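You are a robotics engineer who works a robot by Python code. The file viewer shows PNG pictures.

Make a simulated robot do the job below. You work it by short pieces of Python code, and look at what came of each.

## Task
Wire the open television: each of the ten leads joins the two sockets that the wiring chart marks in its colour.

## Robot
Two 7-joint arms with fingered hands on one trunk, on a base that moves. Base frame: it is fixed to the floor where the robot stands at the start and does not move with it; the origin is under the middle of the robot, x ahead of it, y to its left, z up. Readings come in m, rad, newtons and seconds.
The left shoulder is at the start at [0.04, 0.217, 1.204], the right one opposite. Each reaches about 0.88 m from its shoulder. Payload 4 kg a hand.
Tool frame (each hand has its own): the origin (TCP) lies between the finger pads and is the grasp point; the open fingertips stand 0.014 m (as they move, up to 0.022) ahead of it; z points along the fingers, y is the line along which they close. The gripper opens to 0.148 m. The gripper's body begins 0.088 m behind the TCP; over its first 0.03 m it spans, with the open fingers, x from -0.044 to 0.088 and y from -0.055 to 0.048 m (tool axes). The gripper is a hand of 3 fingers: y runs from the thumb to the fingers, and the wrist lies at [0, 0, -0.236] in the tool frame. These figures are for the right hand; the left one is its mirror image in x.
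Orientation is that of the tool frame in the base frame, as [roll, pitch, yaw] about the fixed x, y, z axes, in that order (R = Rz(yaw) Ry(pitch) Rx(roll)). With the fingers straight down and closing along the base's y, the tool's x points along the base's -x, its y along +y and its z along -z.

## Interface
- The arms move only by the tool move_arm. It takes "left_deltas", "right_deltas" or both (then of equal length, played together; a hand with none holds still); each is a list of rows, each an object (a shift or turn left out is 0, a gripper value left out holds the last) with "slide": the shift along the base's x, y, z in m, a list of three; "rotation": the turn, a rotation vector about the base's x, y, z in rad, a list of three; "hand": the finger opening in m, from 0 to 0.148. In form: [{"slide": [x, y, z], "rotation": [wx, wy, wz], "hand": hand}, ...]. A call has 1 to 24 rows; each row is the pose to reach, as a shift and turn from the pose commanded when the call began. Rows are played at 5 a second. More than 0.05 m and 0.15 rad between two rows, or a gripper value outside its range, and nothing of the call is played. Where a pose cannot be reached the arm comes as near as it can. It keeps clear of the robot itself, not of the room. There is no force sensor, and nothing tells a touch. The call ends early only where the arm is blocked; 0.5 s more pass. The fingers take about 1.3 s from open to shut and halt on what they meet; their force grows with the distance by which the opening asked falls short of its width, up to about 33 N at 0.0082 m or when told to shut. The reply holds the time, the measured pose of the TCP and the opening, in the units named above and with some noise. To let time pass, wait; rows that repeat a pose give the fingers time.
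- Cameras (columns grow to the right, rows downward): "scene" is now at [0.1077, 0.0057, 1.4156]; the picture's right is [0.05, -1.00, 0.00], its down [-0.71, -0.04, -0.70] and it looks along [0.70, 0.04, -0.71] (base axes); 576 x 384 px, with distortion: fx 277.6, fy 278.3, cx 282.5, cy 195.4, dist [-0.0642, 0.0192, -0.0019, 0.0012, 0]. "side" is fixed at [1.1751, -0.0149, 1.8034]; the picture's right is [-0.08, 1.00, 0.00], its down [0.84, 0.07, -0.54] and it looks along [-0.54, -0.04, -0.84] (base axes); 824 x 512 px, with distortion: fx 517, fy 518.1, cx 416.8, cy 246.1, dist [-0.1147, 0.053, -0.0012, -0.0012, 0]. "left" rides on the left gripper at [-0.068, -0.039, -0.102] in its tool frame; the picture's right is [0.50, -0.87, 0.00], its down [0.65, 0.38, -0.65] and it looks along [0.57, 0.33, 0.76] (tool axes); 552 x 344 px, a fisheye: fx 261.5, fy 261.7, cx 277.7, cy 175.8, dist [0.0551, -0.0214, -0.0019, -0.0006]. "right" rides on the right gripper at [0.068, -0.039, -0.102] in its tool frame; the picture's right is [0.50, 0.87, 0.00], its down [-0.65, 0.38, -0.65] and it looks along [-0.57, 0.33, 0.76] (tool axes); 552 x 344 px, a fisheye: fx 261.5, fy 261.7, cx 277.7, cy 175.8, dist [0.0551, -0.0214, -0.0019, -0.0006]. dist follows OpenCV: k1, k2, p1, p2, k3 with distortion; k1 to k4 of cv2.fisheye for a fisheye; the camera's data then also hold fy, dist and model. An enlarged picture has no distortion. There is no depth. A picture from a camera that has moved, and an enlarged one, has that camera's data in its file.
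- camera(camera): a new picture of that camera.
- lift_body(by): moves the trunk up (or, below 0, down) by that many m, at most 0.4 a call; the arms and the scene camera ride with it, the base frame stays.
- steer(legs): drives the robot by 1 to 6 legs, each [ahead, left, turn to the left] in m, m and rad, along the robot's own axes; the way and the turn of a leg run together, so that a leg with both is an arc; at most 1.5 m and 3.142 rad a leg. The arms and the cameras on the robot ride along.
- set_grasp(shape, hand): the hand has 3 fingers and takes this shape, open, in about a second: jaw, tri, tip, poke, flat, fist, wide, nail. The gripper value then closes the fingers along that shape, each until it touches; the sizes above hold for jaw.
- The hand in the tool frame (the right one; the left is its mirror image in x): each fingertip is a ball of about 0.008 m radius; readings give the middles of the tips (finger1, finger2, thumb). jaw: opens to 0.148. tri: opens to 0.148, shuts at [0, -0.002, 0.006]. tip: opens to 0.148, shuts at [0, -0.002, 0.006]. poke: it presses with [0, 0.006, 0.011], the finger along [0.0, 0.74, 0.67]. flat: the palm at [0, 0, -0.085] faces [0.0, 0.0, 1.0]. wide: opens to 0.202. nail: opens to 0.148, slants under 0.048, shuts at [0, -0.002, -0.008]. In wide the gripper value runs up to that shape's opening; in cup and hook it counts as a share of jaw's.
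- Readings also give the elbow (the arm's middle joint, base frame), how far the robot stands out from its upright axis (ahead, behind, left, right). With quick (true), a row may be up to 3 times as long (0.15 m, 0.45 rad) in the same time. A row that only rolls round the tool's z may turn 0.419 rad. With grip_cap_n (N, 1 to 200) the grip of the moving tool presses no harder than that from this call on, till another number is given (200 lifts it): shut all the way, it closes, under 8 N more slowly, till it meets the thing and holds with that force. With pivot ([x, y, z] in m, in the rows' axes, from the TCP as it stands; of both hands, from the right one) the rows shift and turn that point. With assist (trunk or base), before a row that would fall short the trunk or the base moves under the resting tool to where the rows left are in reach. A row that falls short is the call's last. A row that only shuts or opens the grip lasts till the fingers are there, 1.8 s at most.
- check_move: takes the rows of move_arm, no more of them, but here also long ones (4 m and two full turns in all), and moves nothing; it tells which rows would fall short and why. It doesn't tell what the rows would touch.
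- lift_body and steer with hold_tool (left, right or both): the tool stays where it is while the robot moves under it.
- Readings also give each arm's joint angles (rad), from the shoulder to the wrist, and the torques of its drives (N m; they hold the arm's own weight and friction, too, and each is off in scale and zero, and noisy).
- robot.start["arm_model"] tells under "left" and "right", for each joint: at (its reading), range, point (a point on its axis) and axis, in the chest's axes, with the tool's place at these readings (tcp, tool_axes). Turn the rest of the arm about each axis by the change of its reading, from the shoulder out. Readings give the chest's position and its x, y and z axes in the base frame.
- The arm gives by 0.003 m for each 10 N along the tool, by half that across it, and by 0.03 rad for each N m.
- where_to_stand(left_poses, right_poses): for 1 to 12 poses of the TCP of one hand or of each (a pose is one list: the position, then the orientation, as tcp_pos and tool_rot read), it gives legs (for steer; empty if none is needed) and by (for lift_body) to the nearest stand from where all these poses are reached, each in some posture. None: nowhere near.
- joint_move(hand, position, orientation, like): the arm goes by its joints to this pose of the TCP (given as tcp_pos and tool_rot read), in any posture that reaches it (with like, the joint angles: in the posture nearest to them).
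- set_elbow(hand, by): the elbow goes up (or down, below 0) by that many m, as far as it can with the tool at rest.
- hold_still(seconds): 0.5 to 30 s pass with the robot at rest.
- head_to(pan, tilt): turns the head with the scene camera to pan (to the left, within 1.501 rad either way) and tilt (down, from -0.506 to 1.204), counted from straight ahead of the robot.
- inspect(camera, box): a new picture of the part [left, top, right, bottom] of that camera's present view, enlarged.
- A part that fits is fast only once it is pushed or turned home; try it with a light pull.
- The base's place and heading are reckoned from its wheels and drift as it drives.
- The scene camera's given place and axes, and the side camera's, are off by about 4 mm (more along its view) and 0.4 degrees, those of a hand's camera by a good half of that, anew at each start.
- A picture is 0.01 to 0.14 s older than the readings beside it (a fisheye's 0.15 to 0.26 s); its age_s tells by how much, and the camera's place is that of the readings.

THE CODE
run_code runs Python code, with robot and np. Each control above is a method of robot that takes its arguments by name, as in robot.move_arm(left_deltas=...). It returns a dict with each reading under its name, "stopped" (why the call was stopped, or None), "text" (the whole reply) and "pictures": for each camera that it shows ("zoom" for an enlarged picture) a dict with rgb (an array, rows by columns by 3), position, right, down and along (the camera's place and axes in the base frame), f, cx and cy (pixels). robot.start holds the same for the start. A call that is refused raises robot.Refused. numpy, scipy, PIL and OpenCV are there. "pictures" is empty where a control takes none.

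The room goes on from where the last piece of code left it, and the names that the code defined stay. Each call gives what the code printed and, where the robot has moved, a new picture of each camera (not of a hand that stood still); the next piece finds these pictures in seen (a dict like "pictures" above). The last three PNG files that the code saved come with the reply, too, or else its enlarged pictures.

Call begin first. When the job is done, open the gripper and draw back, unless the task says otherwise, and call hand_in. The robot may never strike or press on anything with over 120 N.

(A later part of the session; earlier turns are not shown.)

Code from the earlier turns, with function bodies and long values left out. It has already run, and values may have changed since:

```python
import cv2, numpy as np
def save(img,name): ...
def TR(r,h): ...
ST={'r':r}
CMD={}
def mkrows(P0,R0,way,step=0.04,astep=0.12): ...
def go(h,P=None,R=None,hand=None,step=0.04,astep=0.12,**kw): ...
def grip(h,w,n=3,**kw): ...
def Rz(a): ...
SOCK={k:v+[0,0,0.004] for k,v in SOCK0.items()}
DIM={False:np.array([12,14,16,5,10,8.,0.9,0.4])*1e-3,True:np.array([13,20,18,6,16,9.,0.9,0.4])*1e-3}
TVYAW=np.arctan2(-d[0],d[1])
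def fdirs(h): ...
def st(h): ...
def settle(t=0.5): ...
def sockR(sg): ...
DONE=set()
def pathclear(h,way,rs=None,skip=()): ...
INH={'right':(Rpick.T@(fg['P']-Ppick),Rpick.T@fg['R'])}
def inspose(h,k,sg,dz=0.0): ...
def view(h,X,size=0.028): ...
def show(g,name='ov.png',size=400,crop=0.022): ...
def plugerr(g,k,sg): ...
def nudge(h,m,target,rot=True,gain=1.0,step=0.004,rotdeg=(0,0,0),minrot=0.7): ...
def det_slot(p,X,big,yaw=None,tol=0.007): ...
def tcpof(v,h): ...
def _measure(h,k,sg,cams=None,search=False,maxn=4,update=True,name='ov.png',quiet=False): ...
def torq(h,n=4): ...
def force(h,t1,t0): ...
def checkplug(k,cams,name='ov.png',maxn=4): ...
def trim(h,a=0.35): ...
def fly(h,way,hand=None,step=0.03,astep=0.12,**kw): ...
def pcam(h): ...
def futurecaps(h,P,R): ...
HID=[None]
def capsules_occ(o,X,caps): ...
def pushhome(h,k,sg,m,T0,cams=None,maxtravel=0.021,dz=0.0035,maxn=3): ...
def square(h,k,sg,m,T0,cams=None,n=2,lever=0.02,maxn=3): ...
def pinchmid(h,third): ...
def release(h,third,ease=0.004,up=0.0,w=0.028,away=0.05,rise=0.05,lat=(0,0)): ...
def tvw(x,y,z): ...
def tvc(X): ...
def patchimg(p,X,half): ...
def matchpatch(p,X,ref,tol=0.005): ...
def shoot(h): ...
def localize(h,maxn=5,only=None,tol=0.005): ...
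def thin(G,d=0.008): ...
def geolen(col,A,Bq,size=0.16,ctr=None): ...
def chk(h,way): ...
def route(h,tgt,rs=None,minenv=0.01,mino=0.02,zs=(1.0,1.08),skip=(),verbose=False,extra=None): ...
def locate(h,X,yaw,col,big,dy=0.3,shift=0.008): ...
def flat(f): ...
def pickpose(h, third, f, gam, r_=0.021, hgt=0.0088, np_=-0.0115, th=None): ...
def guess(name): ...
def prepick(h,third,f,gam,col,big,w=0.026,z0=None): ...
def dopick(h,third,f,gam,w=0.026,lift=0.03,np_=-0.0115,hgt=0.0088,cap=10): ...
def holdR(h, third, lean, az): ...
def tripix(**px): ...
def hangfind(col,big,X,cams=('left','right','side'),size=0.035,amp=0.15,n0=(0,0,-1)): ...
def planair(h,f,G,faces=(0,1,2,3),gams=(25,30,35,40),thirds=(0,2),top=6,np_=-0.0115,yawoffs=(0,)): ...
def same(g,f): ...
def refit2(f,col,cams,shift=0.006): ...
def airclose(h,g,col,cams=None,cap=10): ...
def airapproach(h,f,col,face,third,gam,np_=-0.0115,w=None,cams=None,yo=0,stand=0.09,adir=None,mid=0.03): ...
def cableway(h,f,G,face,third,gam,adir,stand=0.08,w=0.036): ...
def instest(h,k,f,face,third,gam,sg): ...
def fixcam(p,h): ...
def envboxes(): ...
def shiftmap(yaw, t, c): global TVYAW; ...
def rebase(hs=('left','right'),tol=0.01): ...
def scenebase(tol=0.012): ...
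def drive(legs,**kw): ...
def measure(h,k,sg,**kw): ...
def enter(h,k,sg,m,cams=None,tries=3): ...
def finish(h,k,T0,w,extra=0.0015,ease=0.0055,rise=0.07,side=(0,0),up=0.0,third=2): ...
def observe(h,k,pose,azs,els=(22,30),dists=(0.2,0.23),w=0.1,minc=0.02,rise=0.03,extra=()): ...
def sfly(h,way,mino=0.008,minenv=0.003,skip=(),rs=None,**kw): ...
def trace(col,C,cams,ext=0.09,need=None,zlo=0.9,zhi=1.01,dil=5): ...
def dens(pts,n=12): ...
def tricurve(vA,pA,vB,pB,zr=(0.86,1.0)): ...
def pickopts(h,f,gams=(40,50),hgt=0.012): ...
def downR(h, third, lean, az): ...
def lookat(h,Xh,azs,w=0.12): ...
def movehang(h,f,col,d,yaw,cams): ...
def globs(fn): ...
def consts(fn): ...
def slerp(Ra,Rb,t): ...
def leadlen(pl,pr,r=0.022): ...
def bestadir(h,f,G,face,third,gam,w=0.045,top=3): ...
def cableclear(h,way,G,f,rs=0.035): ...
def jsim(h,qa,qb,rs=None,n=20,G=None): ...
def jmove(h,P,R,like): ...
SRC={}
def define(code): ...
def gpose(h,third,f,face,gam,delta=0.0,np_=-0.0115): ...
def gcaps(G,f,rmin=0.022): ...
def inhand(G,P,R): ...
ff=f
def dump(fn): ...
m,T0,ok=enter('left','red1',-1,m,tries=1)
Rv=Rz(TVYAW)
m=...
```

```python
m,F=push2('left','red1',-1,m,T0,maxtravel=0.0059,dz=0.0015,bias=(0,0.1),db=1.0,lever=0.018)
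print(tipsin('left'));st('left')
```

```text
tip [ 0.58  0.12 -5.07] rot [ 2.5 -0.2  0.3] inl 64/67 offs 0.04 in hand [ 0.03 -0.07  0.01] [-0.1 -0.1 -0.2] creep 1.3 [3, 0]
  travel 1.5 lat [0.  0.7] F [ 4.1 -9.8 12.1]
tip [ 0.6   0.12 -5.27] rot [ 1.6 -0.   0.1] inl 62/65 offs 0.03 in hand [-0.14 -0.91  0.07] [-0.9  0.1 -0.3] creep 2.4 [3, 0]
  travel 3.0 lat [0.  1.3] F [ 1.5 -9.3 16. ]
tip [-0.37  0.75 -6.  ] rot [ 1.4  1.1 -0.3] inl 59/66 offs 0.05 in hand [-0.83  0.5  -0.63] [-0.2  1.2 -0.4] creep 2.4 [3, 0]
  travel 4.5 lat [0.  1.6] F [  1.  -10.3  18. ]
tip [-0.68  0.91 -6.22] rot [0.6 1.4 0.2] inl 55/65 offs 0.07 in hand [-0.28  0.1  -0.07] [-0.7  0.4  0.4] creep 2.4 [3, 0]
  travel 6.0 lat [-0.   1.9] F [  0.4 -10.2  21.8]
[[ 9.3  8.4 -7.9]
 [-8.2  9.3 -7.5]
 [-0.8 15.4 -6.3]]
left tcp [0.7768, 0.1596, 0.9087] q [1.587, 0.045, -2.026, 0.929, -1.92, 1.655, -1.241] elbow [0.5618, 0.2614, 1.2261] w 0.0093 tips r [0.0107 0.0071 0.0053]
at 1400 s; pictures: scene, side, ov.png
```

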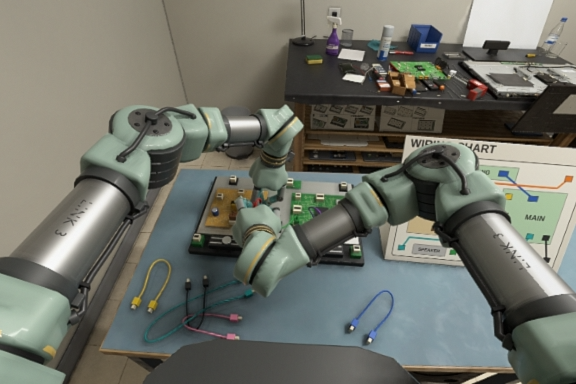

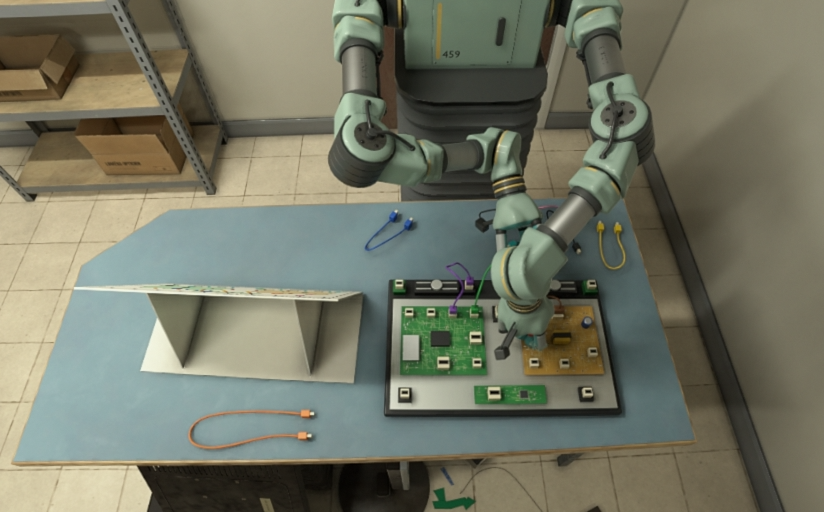

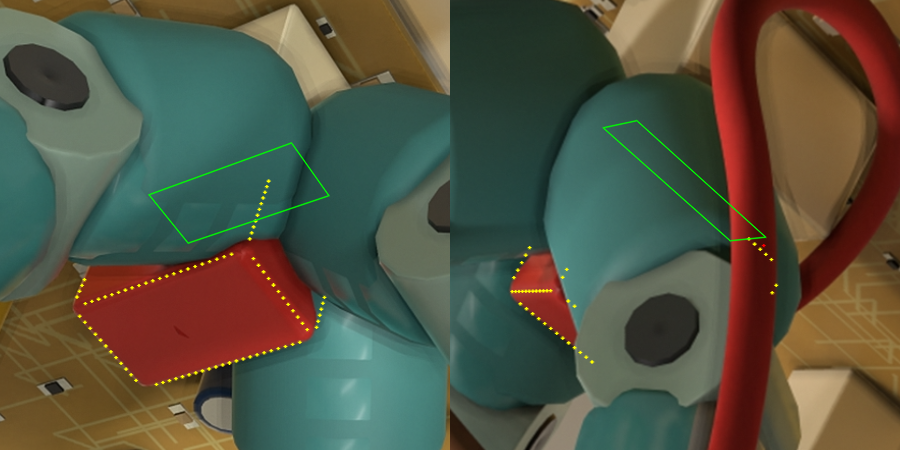

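```python
P,R=TR(ST['r'],'left');print((Rv.T@(CMD['left'][0]-P)*1000).round(1))
go('left',CMD['left'][0]+Rv@np.array([0,-0.004,0.005]),step=0.0015);settle(0.5);print(force('left',torq('left',2),T0))
go('left',CMD['left'][0]+Rv@np.array([0,-0.002,0.002]),step=0.0015);settle(0.5);print(force('left',torq('left',2),T0))
P,R=TR(ST['r'],'left');print((Rv.T@(CMD['left'][0]-P)*1000).round(1))
HID[0]='red1';m=measure('left','red1',-1,maxn=3);HID[0]=None
```

```text
[ -0.7   6.3 -13.5]
[-2.5 -4.8 14.5]
[ 0.2 -2.  10.2]
[-0.7  0.9 -6.6]
tip [-1.18  0.98 -6.56] rot [0.4 2.  1.1] inl 50/58 offs 0.02 in hand [-0.43  0.72 -0.57] [-0.4  0.4  0.8] creep 1.9 [3, 0]
at 1405 s; pictures: scene, side, ov.png
```

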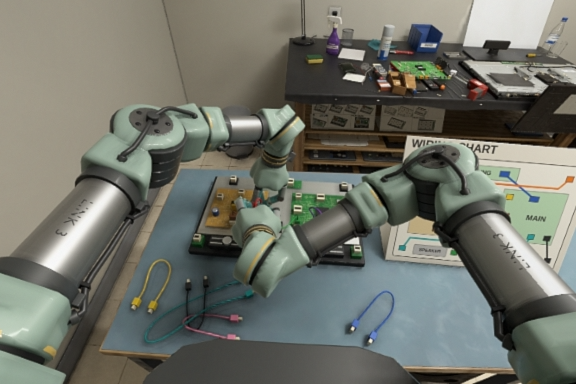

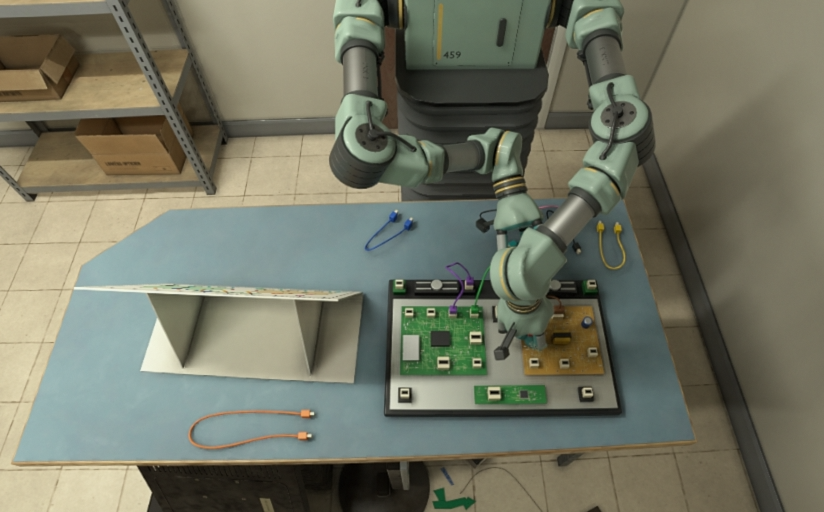

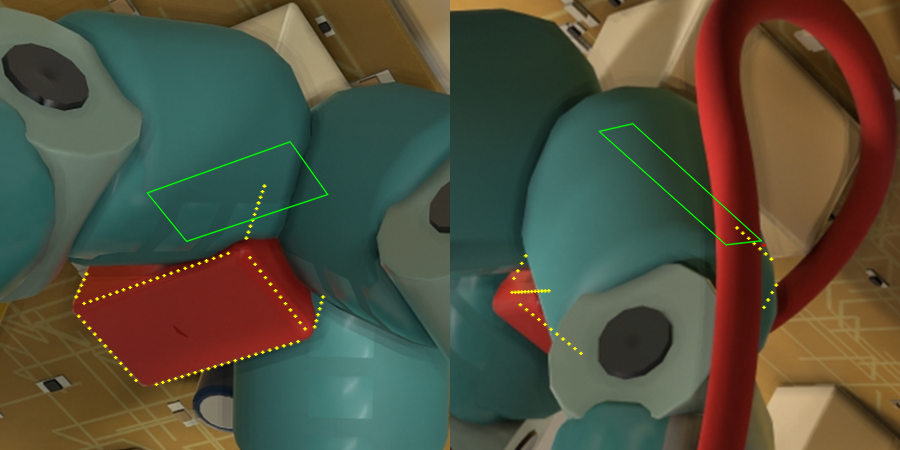

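```python
h='left'
go(h,CMD[h][0]+np.array([0,0,0.0035]),step=0.0015);settle(0.3);print(force(h,torq(h,2),T0))
print(grip(h,0.028,n=4,grip_cap_n=10)[0])
go(h,CMD[h][0]+np.array([0,0,0.018]),step=0.004);settle(0.7);st(h)
r=checkplug('red1',('left','right'))
```

```text
Traceback (most recent call last):
  File "code271", line 2, in <module>
    go(h,CMD[h][0]+np.array([0,0,0.0035]),step=0.0015);settle(0.3);print(force(h,torq(h,2),T0))
                                                       ~~~~~~^^^^^
  File "code27", line 4, in settle
    def settle(t=0.5): return upd(robot.hold_still(seconds=t))
                                  ~~~~~~~~~~~~~~~~^^^^^^^^^^^
Refused: 0.3 is not a number from 0.5 to 30
at 1406 s; pictures: scene, side
```

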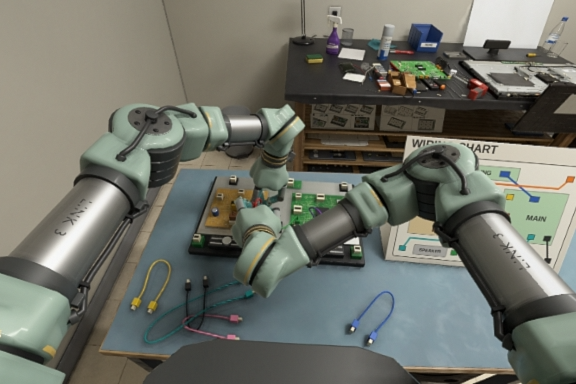

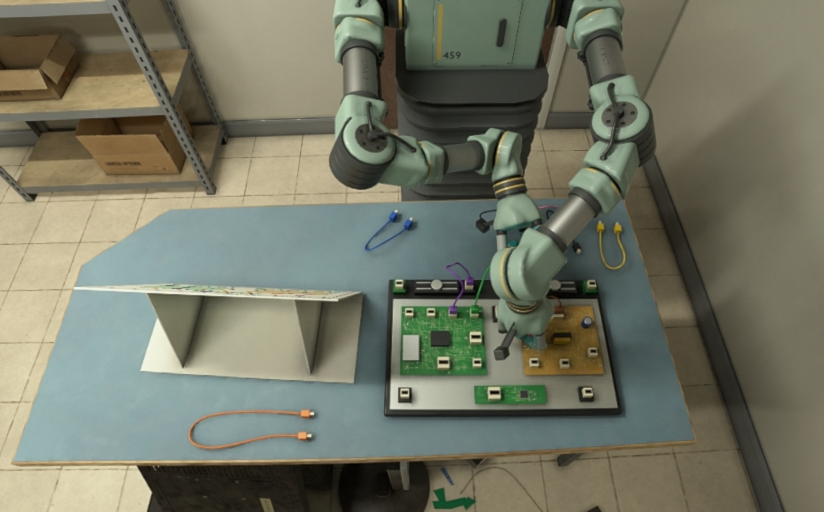

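```python
settle(0.5);print(force(h,torq(h,2),T0))
print(grip(h,0.026,n=4,grip_cap_n=10)[0])
go(h,CMD[h][0]+np.array([0,0,0.018]),step=0.004);settle(0.7);st(h)
r=checkplug('red1',('left','right'))
```

```text
[ 2.3 -4.2  2. ]
0.0263
left tcp [0.7754, 0.1609, 0.9245] q [1.625, 0.052, -2.03, 0.962, -1.911, 1.688, -1.239] elbow [0.5636, 0.2642, 1.2408] w 0.0262 tips r [0.0213 0.022  0.0215]
red1 gap -0.21 mm [ 0.79  0.27 -8.4 ] [-0.4 -3.1  0.4] inl 87/103
at 1411 s; pictures: scene, left, side, ov.png
```

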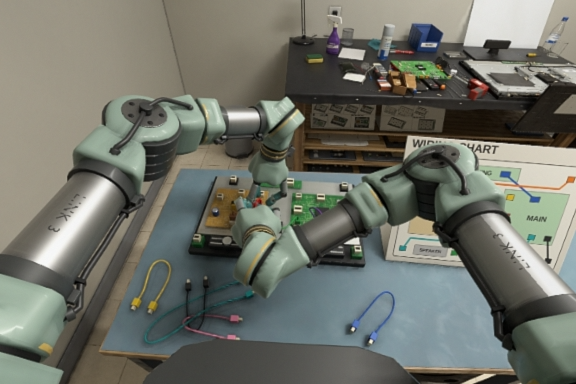

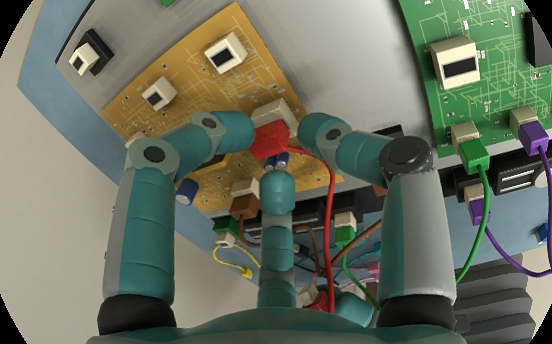

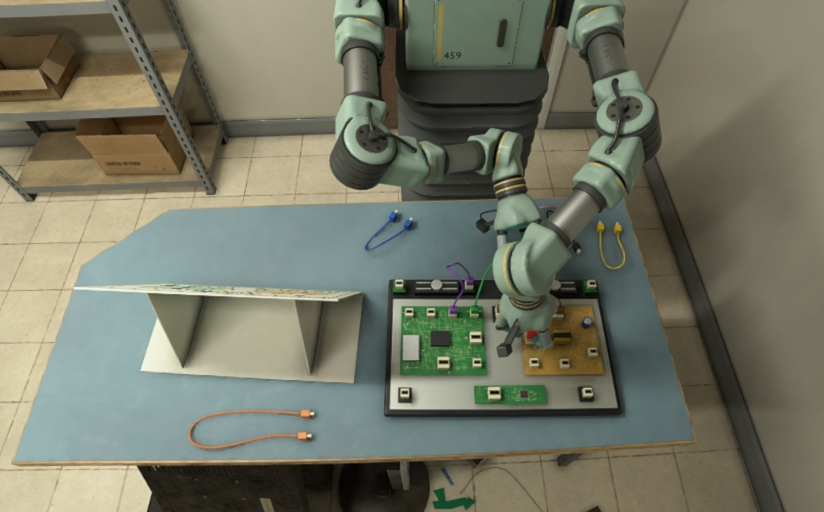

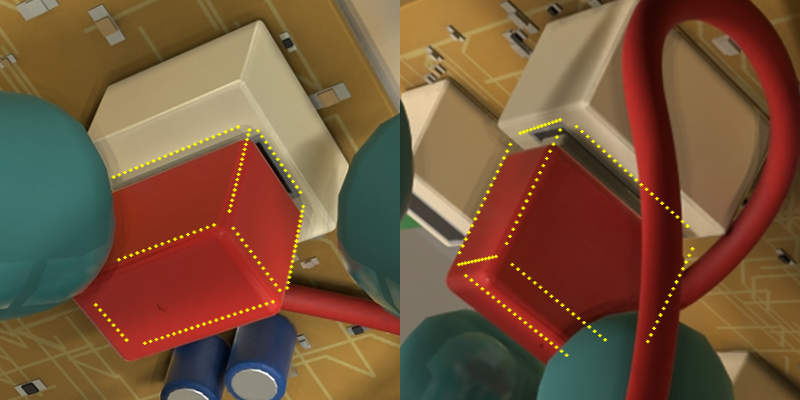

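```python
f0=dict(P=SOCK['red1']+np.array([0,0,0.0027]),R=sockR(-1),D=ff['D'])
g=refit2(f0,'red',('left','right'),shift=0.003);print((Rv.T@(g['P']-SOCK['red1'])*1000).round(1));show(g,size=400)
gr=g
print({k:ST['r'][k] for k in ST['r'] if 'left' in k and ('tip' in k or 'finger' in k or 'thumb' in k)})
print(fdirs('left').round(2))
```

```text
P [0.7769 0.1692 0.8978] n [ 0.0244 -0.0073 -0.9997] w [ 0.0871 -0.9962  0.0094] inl 156/179 rms 0.053 [-0.5 -0.1  0.1  0.5  0.1 -0.1]
[0.2 0.5 2. ]
{'left_fingertips': [[-0.0177, 0.0118, 0.0053], [0.0188, 0.0114, 0.0062], [-0.0003, -0.0215, 0.0057]]}
[[-0.87  0.5   0.  ]
 [ 0.87  0.5   0.  ]
 [ 0.   -1.    0.  ]]
at 1411 s; pictures: ov.png
```

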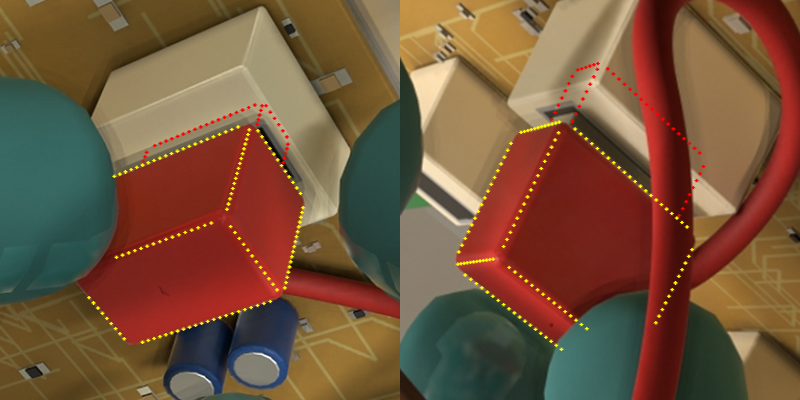

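```python
define('''
def tipw(h,i):
    P,R=TR(ST['r'],h);return P+R@np.array(ST['r'][h+'_fingertips'][i])
def plugseat(k,cams,gaps=(0.0,0.0012,0.0025,0.004)):
    col=k[:-1];D=DIM[BIG[k]] if isinstance(DIM,dict) and BIG[k] in DIM else None
    best=None
    import io,contextlib
    for gp in gaps:
        with contextlib.redirect_stdout(io.StringIO()):
            try: g=refit2(dict(P=SOCK[k]+np.array([0,0,gp]),R=sockR(1),D=D),col,cams,shift=0.002)
            except Exception as ex: continue
        if best is None or g['inl']>best['inl']: best=g
    e=Rz(TVYAW).T@(best['P']-SOCK[k])*1000;a=np.degrees(np.arccos(min(1,-best['R'][2,2])))
    print(k,'offset mm',e.round(2),'tilt %.1f'%a,'inl %d/%d'%(best['inl'],best['n']));show(best,size=400);return best
''')
print(DIM)
h='left';Pc,Rc=CMD[h]
go(h,Pc+np.array([0,0,0.014]),step=0.005)
print(grip(h,0.0,n=5,grip_cap_n=20)[0]);settle(0.5)
top=gr['P']-0.016*gr['R'][:,2]
print([ (Rv.T@(tipw(h,i)-top)*1000).round(1) for i in range(3)])
d_=top+np.array([0,0,0.012])-tipw(h,2);print(d_)
c=pathclear(h,[(CMD[h][0]+d_,Rc)]);print(c['env'],c['other'])
```

```text
{False: array([0.0118, 0.0139, 0.0158, 0.0049, 0.0099, 0.008 , 0.0009, 0.0004]), True: array([0.0118, 0.0199, 0.0158, 0.0059, 0.0159, 0.008 , 0.0009, 0.0004])}
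0.0
[array([ 4.1, -5.9, 19.3]), array([-7.4, -6.6, 19. ]), array([ -1.9, -15.7,  16.2])]
[ 0.0007  0.0158 -0.0042]
(0.0218, 'red1') 0.0275
at 1415 s; pictures: scene, left, side
```

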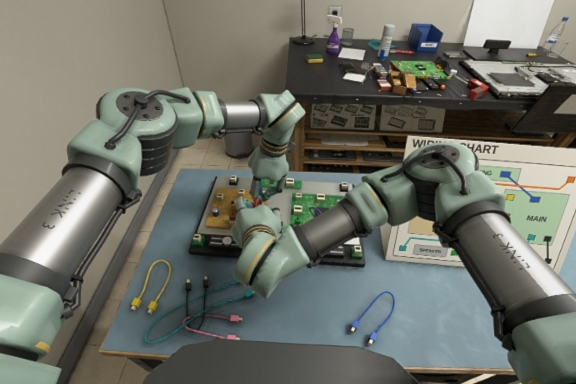

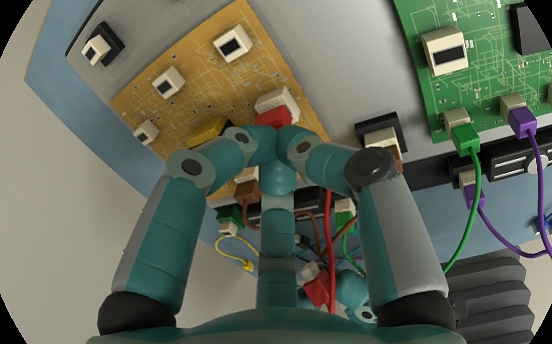

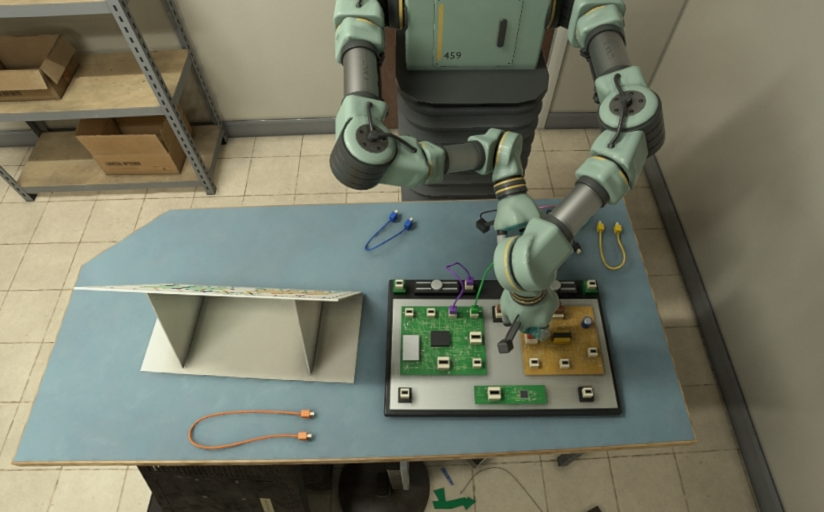

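```python
define('''
def pressdown(h,k,Fmax=16,maxtravel=0.018,dz=0.002,i=2):
    T0=torq(h,3);tr=0
    while tr<maxtravel:
        go(h,CMD[h][0]-np.array([0,0,dz]),step=0.001);tr+=dz;settle(0.5);F=force(h,torq(h,2),T0)
        print('travel %.0f'%(tr*1000),F,(Rz(TVYAW).T@(tipw(h,i)-SOCK[k])*1000).round(1))
        if F[2]>Fmax: break
    return tr
''')
go(h,CMD[h][0]+d_+Rv@np.array([0,-0.001,0]),step=0.005);settle(0.6)
e=top+Rv@np.array([0,-0.001,0.012])-tipw(h,2);print(e*1000)
go(h,CMD[h][0]+e,step=0.002);settle(0.6)
save(view('right',top,0.028)['rgb'],'a.png')
tr=pressdown(h,'red1')
save(view('right',top,0.028)['rgb'],'b.png')
go(h,CMD[h][0]+np.array([0,0,tr+0.012]),step=0.003);grip(h,0.03,n=3);settle(0.5)
g=plugseat('red1',('left','right'))
```

```text
[-1.4154 -1.5405  0.6768]
travel 2 [0.4 0.2 0.1] [-1.7 -0.3 29.6]
travel 4 [ 1.2 -0.5  0.5] [-1.4 -0.6 28.4]
travel 6 [0.8 0.  4.1] [ 0.3  0.7 28.3]
travel 8 [ 0.4 -0.2  6.5] [-0.5  0.7 26.7]
travel 10 [-0.1  0.9  6.7] [-0.3 -0.4 28.1]
travel 12 [-0.1 -0.9  9. ] [ 0.2  0.6 24.5]
travel 14 [-0.8 -0.1 11.3] [ 0.3  0.6 24.4]
travel 16 [ 0.  -0.8 14.4] [ 1.1 -0.1 25.4]
travel 18 [-0.7 -1.5 18.6] [ 1.2 -0.1 25.2]
red1 offset mm [ 0.29  0.95 -0.41] tilt 0.2 inl 199/208
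at 1443 s; pictures: scene, left, side, a.png, b.png, ov.png
```

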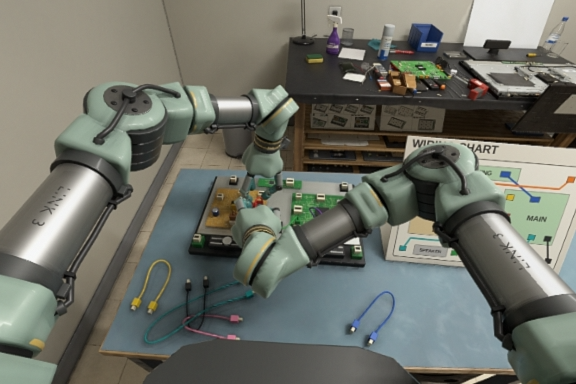

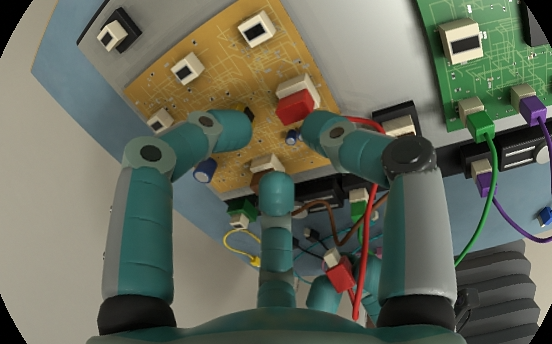

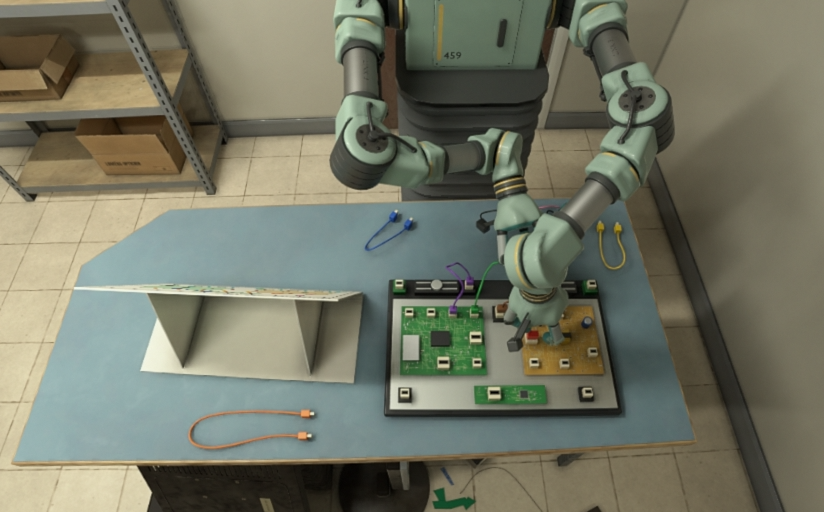

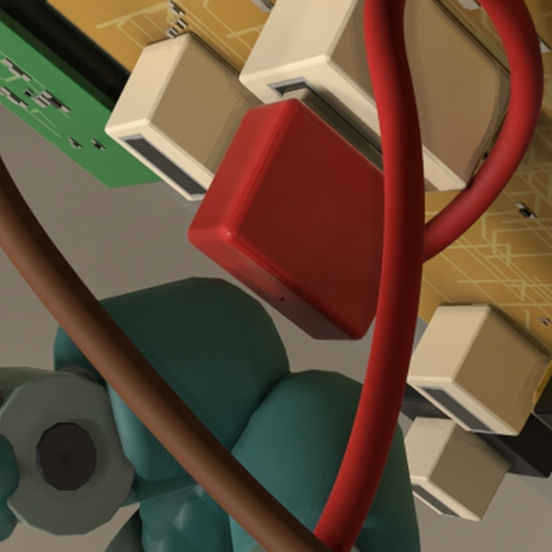

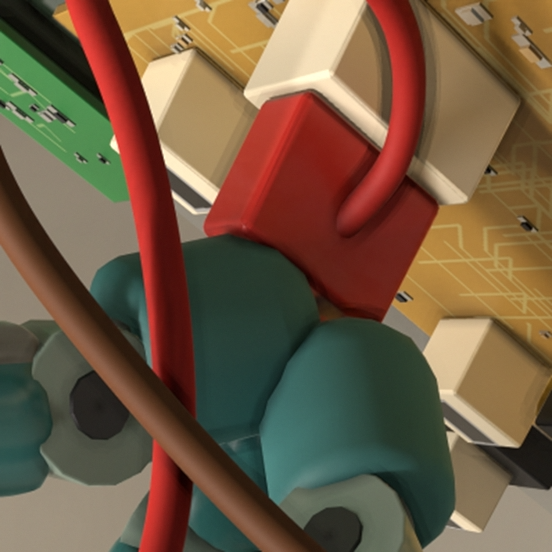

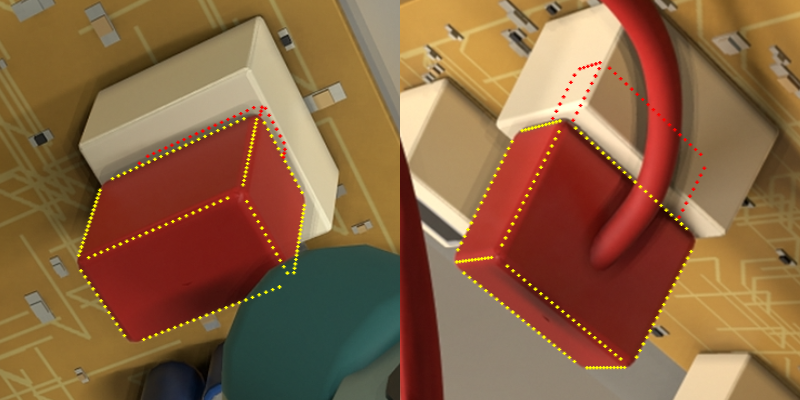

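```python
DONE.add('red1');INH.pop('left',None);GAP.pop('left',None)
go('left',CMD['left'][0]+np.array([0,0,0.04]),step=0.012);settle(0.5)
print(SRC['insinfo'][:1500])
insinfo('right','red2');print(tipsin('right'))
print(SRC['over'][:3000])
```

```text
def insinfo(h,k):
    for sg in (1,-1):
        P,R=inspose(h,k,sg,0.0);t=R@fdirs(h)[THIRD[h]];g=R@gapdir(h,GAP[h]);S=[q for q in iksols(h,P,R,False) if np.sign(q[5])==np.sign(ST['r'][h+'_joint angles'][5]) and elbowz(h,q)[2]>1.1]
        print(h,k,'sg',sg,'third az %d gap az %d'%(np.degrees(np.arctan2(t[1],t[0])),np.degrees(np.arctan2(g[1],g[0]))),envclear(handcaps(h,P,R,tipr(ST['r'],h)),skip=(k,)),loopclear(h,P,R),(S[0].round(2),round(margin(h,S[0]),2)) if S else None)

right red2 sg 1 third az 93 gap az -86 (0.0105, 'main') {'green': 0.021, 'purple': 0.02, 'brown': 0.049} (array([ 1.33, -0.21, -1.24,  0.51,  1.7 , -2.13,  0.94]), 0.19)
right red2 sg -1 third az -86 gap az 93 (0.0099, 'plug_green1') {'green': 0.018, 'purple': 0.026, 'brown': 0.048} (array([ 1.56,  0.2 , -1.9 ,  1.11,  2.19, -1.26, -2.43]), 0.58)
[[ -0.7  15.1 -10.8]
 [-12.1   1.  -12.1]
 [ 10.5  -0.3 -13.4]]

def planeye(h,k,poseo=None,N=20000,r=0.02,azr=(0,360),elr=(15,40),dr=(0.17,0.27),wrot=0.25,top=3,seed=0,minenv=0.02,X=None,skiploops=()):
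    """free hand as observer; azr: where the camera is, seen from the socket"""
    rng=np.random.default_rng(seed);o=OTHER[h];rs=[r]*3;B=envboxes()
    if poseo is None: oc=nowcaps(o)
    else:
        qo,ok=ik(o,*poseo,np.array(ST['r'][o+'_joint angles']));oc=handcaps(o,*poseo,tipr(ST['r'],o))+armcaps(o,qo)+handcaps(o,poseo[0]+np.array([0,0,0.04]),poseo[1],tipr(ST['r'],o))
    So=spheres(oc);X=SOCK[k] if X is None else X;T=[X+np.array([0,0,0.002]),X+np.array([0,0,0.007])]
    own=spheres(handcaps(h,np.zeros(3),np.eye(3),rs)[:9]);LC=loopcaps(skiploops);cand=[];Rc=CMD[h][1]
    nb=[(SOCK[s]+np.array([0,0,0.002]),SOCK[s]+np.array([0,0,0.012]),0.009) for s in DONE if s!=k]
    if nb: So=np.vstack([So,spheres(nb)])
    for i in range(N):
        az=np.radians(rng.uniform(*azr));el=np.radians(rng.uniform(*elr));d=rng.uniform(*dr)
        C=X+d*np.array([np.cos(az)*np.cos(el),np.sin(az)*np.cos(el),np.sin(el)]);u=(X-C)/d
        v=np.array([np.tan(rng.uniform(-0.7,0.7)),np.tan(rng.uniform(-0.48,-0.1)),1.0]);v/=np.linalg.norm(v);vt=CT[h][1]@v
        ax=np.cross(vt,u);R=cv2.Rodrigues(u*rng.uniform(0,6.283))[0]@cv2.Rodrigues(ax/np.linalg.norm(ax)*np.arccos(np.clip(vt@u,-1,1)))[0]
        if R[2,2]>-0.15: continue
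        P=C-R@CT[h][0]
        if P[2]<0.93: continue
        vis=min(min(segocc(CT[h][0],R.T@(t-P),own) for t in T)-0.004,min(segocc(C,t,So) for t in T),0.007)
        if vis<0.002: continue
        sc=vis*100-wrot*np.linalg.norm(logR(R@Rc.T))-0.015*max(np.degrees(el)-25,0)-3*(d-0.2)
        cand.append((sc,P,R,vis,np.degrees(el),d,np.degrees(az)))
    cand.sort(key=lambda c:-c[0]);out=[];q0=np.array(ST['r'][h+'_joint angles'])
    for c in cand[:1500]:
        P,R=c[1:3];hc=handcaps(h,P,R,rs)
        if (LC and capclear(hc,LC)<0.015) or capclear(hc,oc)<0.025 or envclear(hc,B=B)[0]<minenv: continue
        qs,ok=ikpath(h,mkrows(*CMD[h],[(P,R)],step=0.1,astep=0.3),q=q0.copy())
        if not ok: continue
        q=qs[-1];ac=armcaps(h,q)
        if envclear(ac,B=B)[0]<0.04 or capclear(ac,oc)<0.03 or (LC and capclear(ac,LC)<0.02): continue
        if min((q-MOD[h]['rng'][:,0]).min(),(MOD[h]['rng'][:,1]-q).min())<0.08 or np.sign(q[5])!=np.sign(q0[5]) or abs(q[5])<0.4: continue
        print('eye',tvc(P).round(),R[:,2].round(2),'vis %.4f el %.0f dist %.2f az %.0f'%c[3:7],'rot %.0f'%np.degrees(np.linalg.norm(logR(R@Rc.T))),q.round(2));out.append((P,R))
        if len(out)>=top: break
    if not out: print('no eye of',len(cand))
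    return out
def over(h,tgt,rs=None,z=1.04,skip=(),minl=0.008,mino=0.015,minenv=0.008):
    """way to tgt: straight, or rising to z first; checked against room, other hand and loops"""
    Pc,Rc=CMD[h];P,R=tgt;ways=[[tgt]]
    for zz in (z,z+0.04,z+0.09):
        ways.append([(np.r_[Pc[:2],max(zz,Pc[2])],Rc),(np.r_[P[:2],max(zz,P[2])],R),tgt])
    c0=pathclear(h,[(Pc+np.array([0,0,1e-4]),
at 1445 s; pictures: scene, left, side
```

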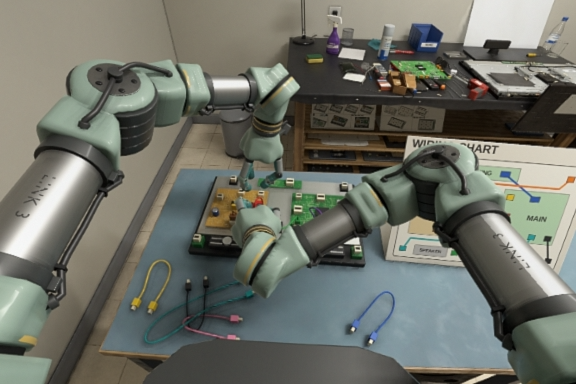

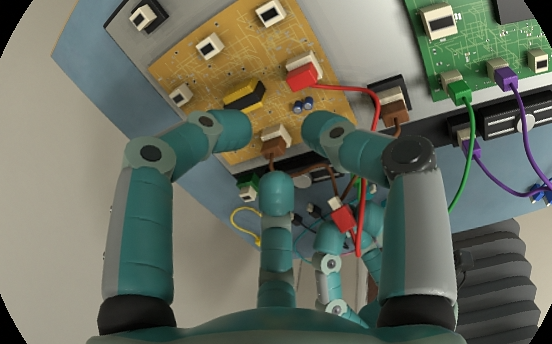

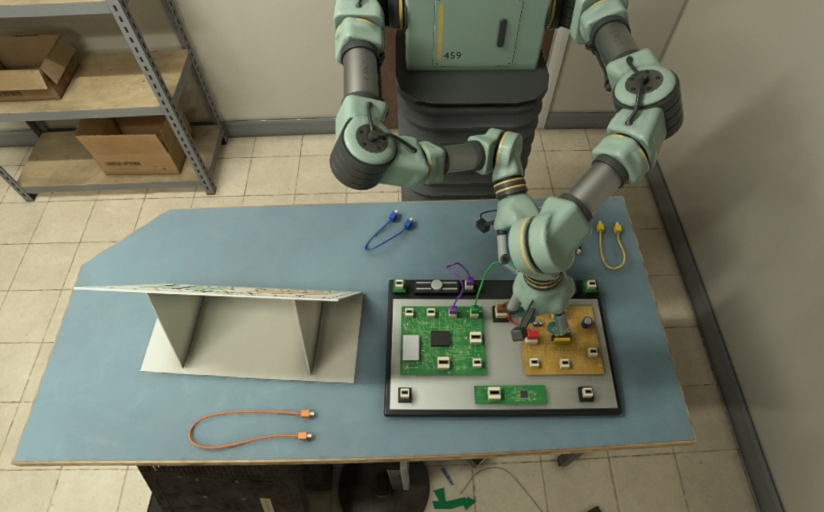

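```python
Pi,Ri=inspose('right','red2',-1,0.010)
E=planeye('left','red2',(Pi,Ri),N=12000,azr=(20,130))
print([np.degrees(rollof(CMD['right'][1],Ri,l)) for l in (False,True)])
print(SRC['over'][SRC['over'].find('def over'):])
```

```text
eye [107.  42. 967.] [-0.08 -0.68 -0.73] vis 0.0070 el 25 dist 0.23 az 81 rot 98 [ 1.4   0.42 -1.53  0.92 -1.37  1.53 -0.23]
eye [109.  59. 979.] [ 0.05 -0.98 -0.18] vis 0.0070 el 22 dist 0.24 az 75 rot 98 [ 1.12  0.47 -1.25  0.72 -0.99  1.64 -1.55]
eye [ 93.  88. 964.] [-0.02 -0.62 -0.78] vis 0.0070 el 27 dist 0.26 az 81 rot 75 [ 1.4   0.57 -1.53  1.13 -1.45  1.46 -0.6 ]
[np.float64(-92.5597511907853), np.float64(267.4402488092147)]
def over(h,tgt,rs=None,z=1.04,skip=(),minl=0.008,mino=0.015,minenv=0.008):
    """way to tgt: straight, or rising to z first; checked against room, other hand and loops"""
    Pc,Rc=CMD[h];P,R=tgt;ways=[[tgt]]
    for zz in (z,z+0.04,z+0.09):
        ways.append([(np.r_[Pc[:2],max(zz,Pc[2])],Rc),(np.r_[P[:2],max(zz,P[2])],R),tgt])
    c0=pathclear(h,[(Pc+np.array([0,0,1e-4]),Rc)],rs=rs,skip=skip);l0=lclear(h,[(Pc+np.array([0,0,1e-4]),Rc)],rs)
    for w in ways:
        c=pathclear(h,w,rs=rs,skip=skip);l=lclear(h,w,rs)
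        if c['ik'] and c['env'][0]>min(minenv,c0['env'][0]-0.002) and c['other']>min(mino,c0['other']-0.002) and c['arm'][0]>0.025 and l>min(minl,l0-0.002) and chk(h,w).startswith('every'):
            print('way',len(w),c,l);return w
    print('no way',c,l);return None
at 1445 s; pictures: none, as the robot has not moved
```

```python
define('''
def tetherlen(h,p,anchor):
    b=backpt(h,*p);gd=p[1]@gapdir(h,GAP[h]);g=p[0]+gd*0.024+p[1][:,2]*-0.026
    A=SOCK[anchor]+np.array([0,0,0.028]);d=A-g;D=np.linalg.norm(d);t=np.arccos(np.clip(gd@d/D,-1,1))
    return np.linalg.norm(g-b)*1.1+D+0.03*(t-np.sin(t))+0.015,t
def plan_one(h,tgt,anchor=None,Lmax=0.21,long=None,N=200,seed=0,up0=0.04,lift=0.05,final=0.0,rs=None,oc=None,extra=None,zmin=0.97,ext=0):
    rng=np.random.default_rng(seed);up=np.array([0,0,1.]);B=envboxes();LC=loopcaps()+(extra or []);rs=tipr(ST['r'],h) if rs is None else [rs]*3
    oc=nowcaps(OTHER[h]) if oc is None else oc;P0,R0=CMD[h];P1,R1=tgt;A=P0+up*up0;Z=P1+up*lift;q0=np.array(ST['r'][h+'_joint angles'])
    if long is None:
        long=False
        for lg in (False,True):
            if armok(h,[(A+(Z-A)*t,rotpath(R0,R1,t,lg)) for t in (0.2,0.4,0.6,0.8,1)]) is not None: long=lg;break
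    def build(x):
        return ([(A,R0)] if up0 else [])+[(A+(Z-A)*t+x[i,:3],rotpath(R0,R1,float(np.clip(t+x[i,3]*5,0,1)),long)) for i,t in enumerate((0.25,0.5,0.75))]+[(Z,R1)]+([(P1+up*final,R1)] if final<lift else [])
    Hs=handcaps(h,P0,R0,rs);He=handcaps(h,P1+up*final,R1,rs)
    lo0=min(0.015,capclear(Hs,LC)-0.001,capclear(He,LC)-0.001);en0=min(0.02,envclear(Hs,B=B)[0]-0.001,envclear(He,B=B)[0]-0.001)
    def cost(x):
        W=build(x);rows=mkrows(P0,R0,W,step=0.025,astep=0.25);inf={};Hc=[handcaps(h,*r,rs) for r in rows];c=np.abs(x).sum()*0.3
        hh=min(capclear(a,oc) for a in Hc);c+=max(0,0.025-hh)*100;inf['other']=round(hh,3)
        if anchor:
            LL=np.array([tetherlen(h,r,anchor) for r in rows]);c+=max(0,LL[:,0].max()-Lmax)*100+0.5*max(0,LL[:,1].max()-2.2);inf['L']=LL[:,0].max().round(3);inf['th']=int(np.degrees(LL[:,1].max()))
        lo=min(capclear(a,LC) for a in Hc);c+=max(0,lo0-lo)*100;inf['loops']=round(lo,3)
        if c<best[0]:
            en=min(envclear(a,B=B)[0] for a in Hc);c+=max(0,en0-en)*100;inf['env']=round(en,3)
        if c<best[0]:
            qs,ok=ikpath(h,rows,q=q0.copy())
            if not ok: c+=3+3*(1-len(qs)/len(rows));inf['ik']='no'
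            else:
                qs=np.array(qs);m=min(margin(h,q) for q in qs[2:]);c+=max(0,0.12-m)*8+max(0,0.45-np.abs(qs[:,5]).min())*4;inf['mg']=round(m,2);inf['q']=qs[-1].round(1)
                ac=[armcaps(h,q) for q in qs[::2]];aa=min(capclear(a,oc) for a in ac);c+=max(0,0.03-aa)*60;inf['arms']=round(aa,3)
                ae=min(min(envclear(a,B=B)[0],capclear(a,LC)+0.02) for a in ac);c+=max(0,0.04-ae)*60;inf['armenv']=round(ae,3)
        return c,W,inf
    x=np.zeros((3,4));best=[1e9];best=list(cost(x))+[x]
    for i in range(N):
        if best[0]<0.03+np.abs(best[3]).sum()*0.3: break
        x=best[3].copy();s_=rng.choice([0.01,0.025,0.05])
        if rng.random()<0.5: x+=rng.normal(size=4)*s_*np.array([0.8,1,0.8])[:,None]
        else: x[rng.integers(3)]+=rng.normal(size=4)*s_
        c=cost(x)
        if c[0]<best[0]: best=list(c)+[x]
    pen=best[0]-np.abs(best[3]).sum()*0.3
    print(h,'roll %d'%np.degrees(rollof(R0,R1,long)),'penalty %.2f'%pen,best[2],i);return best[1],pen
def run1(h,W,step=0.012,astep=0.09):
    rows=mkrows(*CMD[h],W,step=step,astep=astep);i=0
    while i<len(rows):
        j=i+1
        while j<len(rows) and j-i<48 and np.linalg.norm(logR(rows[j][1]@CMD[h][1].T))<2.5: j+=1
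        seg=rows[i:j];c=chk(h,seg[::-1][::3][::-1])
        if not c.startswith('every'): print('rows',i,j,c);return False
        r=fly(h,seg,step=step*1.5,astep=min(0.14,astep*1.5));i=j
        if np.linalg.norm(TR(ST['r'],h)[0]-CMD[h][0])>0.012: print('off course');st(h);return False
    settle(0.5);st(h);return True
''')
eye=E[0]
Wl,p=plan_one('left',(eye[0]+Rv@np.array([0.02,0.07,0.05]),eye[1]),up0=0.02,lift=0.0)
```

```text
left roll -83 penalty 0.00 {'other': 0.035, 'loops': 0.074, 'env': 0.073, 'mg': 0.64, 'q': array([ 1.5,  0.4, -1.6,  0.7, -1.4,  1.8, -0.5]), 'arms': 0.137, 'armenv': 0.245} 0
at 1445 s; pictures: none, as the robot has not moved
```

```python
print(run1('left',Wl,step=0.02,astep=0.1))
Wr,p=plan_one('right',(Pi,Ri),anchor='red1',Lmax=0.215,up0=0.05,lift=0.06,final=0.02)
rows=mkrows(*CMD['right'],Wr,step=0.03,astep=0.3);print([(int(tetherlen('right',r,'red1')[0]*1000),int(np.degrees(tetherlen('right',r,'red1')[1]))) for r in rows])
```

```text
left tcp [0.7849, 0.2235, 1.0167] q [1.464, 0.459, -1.492, 0.752, -1.459, 1.796, -0.438] elbow [0.5197, 0.4014, 1.2074] w 0.0283 tips r [0.0236 0.0228 0.023 ]
True
right roll -92 penalty 3.18 {'other': 0.057, 'L': np.float64(0.247), 'th': 110, 'loops': 0.019, 'env': 0.03, 'mg': 0.45, 'q': array([ 1.6,  0.2, -2. ,  1.1,  2.3, -1.2, -2.4]), 'arms': 0.171, 'armenv': 0.11} 199
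[(223, 104), (246, 110), (236, 109), (225, 106), (214, 101), (203, 93), (194, 84), (186, 74), (184, 64), (185, 55), (171, 48), (160, 39)]
at 1463 s; pictures: scene, left, side
```

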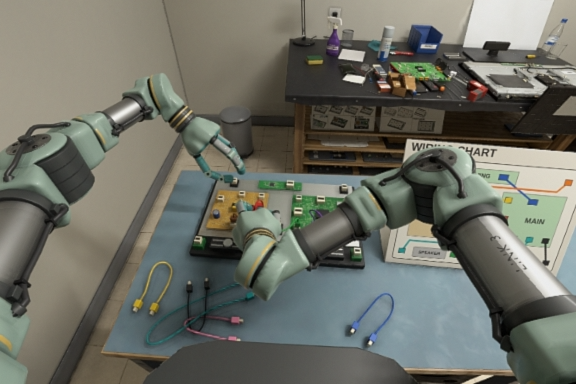

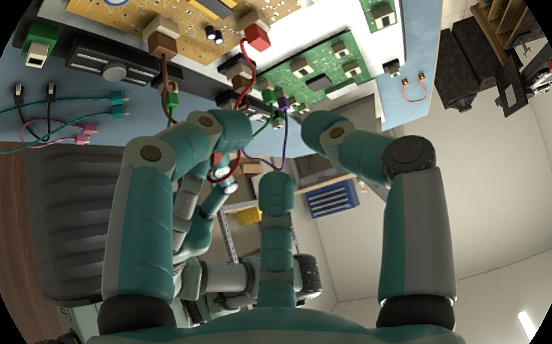

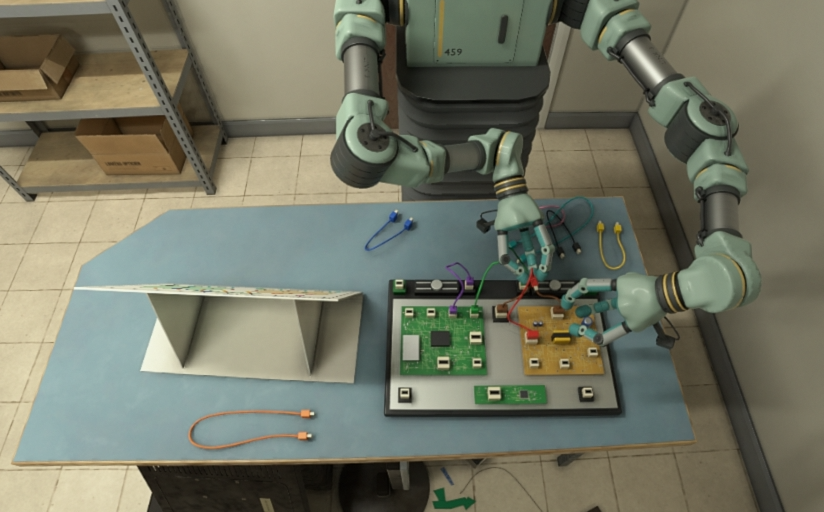

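```python
Wr,p=plan_one('right',(Pi,Ri),anchor='red1',Lmax=0.222,up0=0.022,lift=0.06,final=0.02)
rows=mkrows(*CMD['right'],Wr,step=0.03,astep=0.3);print([(int(tetherlen('right',r,'red1')[0]*1000),int(np.degrees(tetherlen('right',r,'red1')[1]))) for r in rows])
if p<0.3: print(run1('right',Wr))
```

```text
right roll -92 penalty 0.00 {'other': 0.041, 'L': np.float64(0.221), 'th': 110, 'loops': 0.011, 'env': 0.03, 'mg': 0.29, 'q': array([ 1.7,  0.2, -2. ,  1.1,  2.3, -1.2, -2.5]), 'arms': 0.159, 'armenv': 0.112} 4
[(221, 104), (207, 106), (196, 109), (186, 110), (179, 106), (172, 97), (170, 85), (170, 72), (176, 62), (185, 55), (171, 48), (160, 39)]
right tcp [0.7827, 0.0563, 0.9412] q [1.618, 0.227, -1.911, 1.18, 2.211, -1.274, -2.379] elbow [0.6127, -0.2126, 1.2476] w 0.0151 tips r [0.0088 0.0125 0.0132]
True
at 1487 s; pictures: scene, right, side
```

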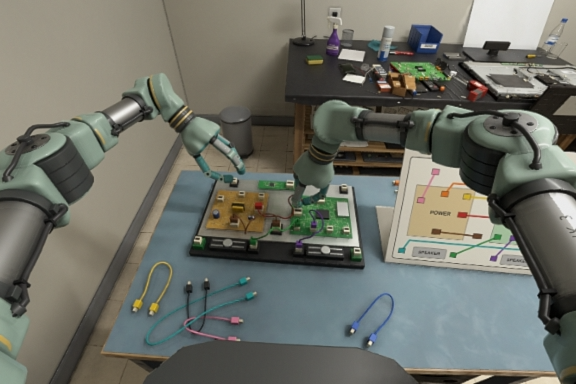

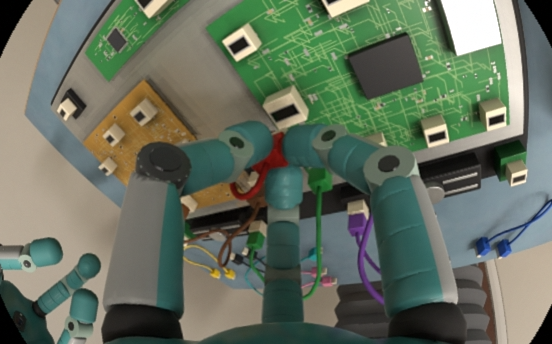

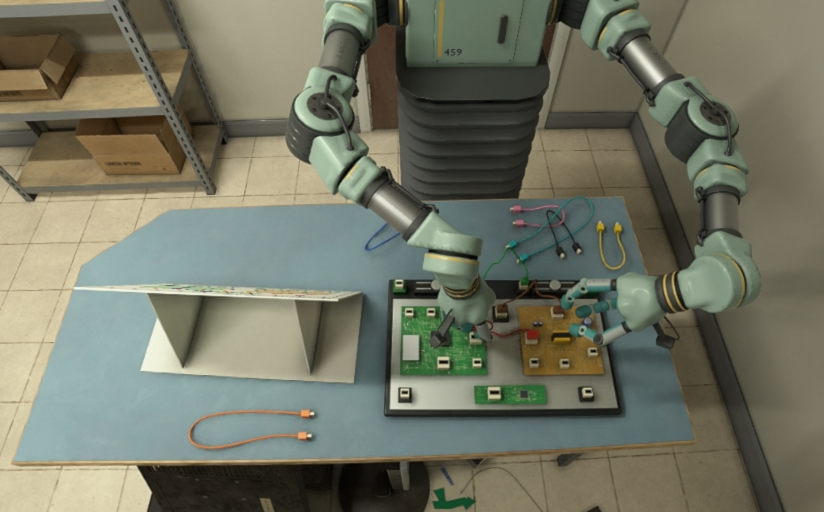

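```python
w=over('left',eye)
if w: run1('left',w,step=0.015)
fly('right',[(Pi+np.array([0,0,0.002]),Ri)],step=0.006);settle(0.7)
m=measure('right','red2',-1,search=True);print(tipsin('right'))
```

```text
way 1 {'ik': True, 'env': (0.03, 'plug_red1'), 'other': 0.0467, 'arm': (0.1872, 'cap'), 'q': array([ 1.35,  0.42, -1.45,  0.93, -1.46,  1.56, -0.21])} 0.037
left tcp [0.7694, 0.153, 0.9689] q [1.353, 0.443, -1.438, 0.977, -1.463, 1.545, -0.183] elbow [0.5156, 0.3974, 1.1744] w 0.0283 tips r [0.0236 0.0228 0.023 ]
P [0.7847 0.0625 0.9068] n [ 0.0143 -0.0115 -0.9998] w [ 0.1149 -0.9932  0.0131] inl 105/123 rms 0.056 [ 0.0142 -0.0076  0.0026 -0.0168  0.0094 -0.0056]
tip [-0.12 -0.05  2.96] rot [-0.7 -0.8  2.2] inl 105/123 offs 0.02 in hand [-0.88  0.84 -1.17] [-0.6 -0.7  2.2] creep 2.7 [4, 4]
[[ -0.3  16.1 -11.8]
 [-11.1   1.5 -13.4]
 [ 11.5   1.1 -14.4]]
at 1495 s; pictures: scene, right, left, side, ov.png
```

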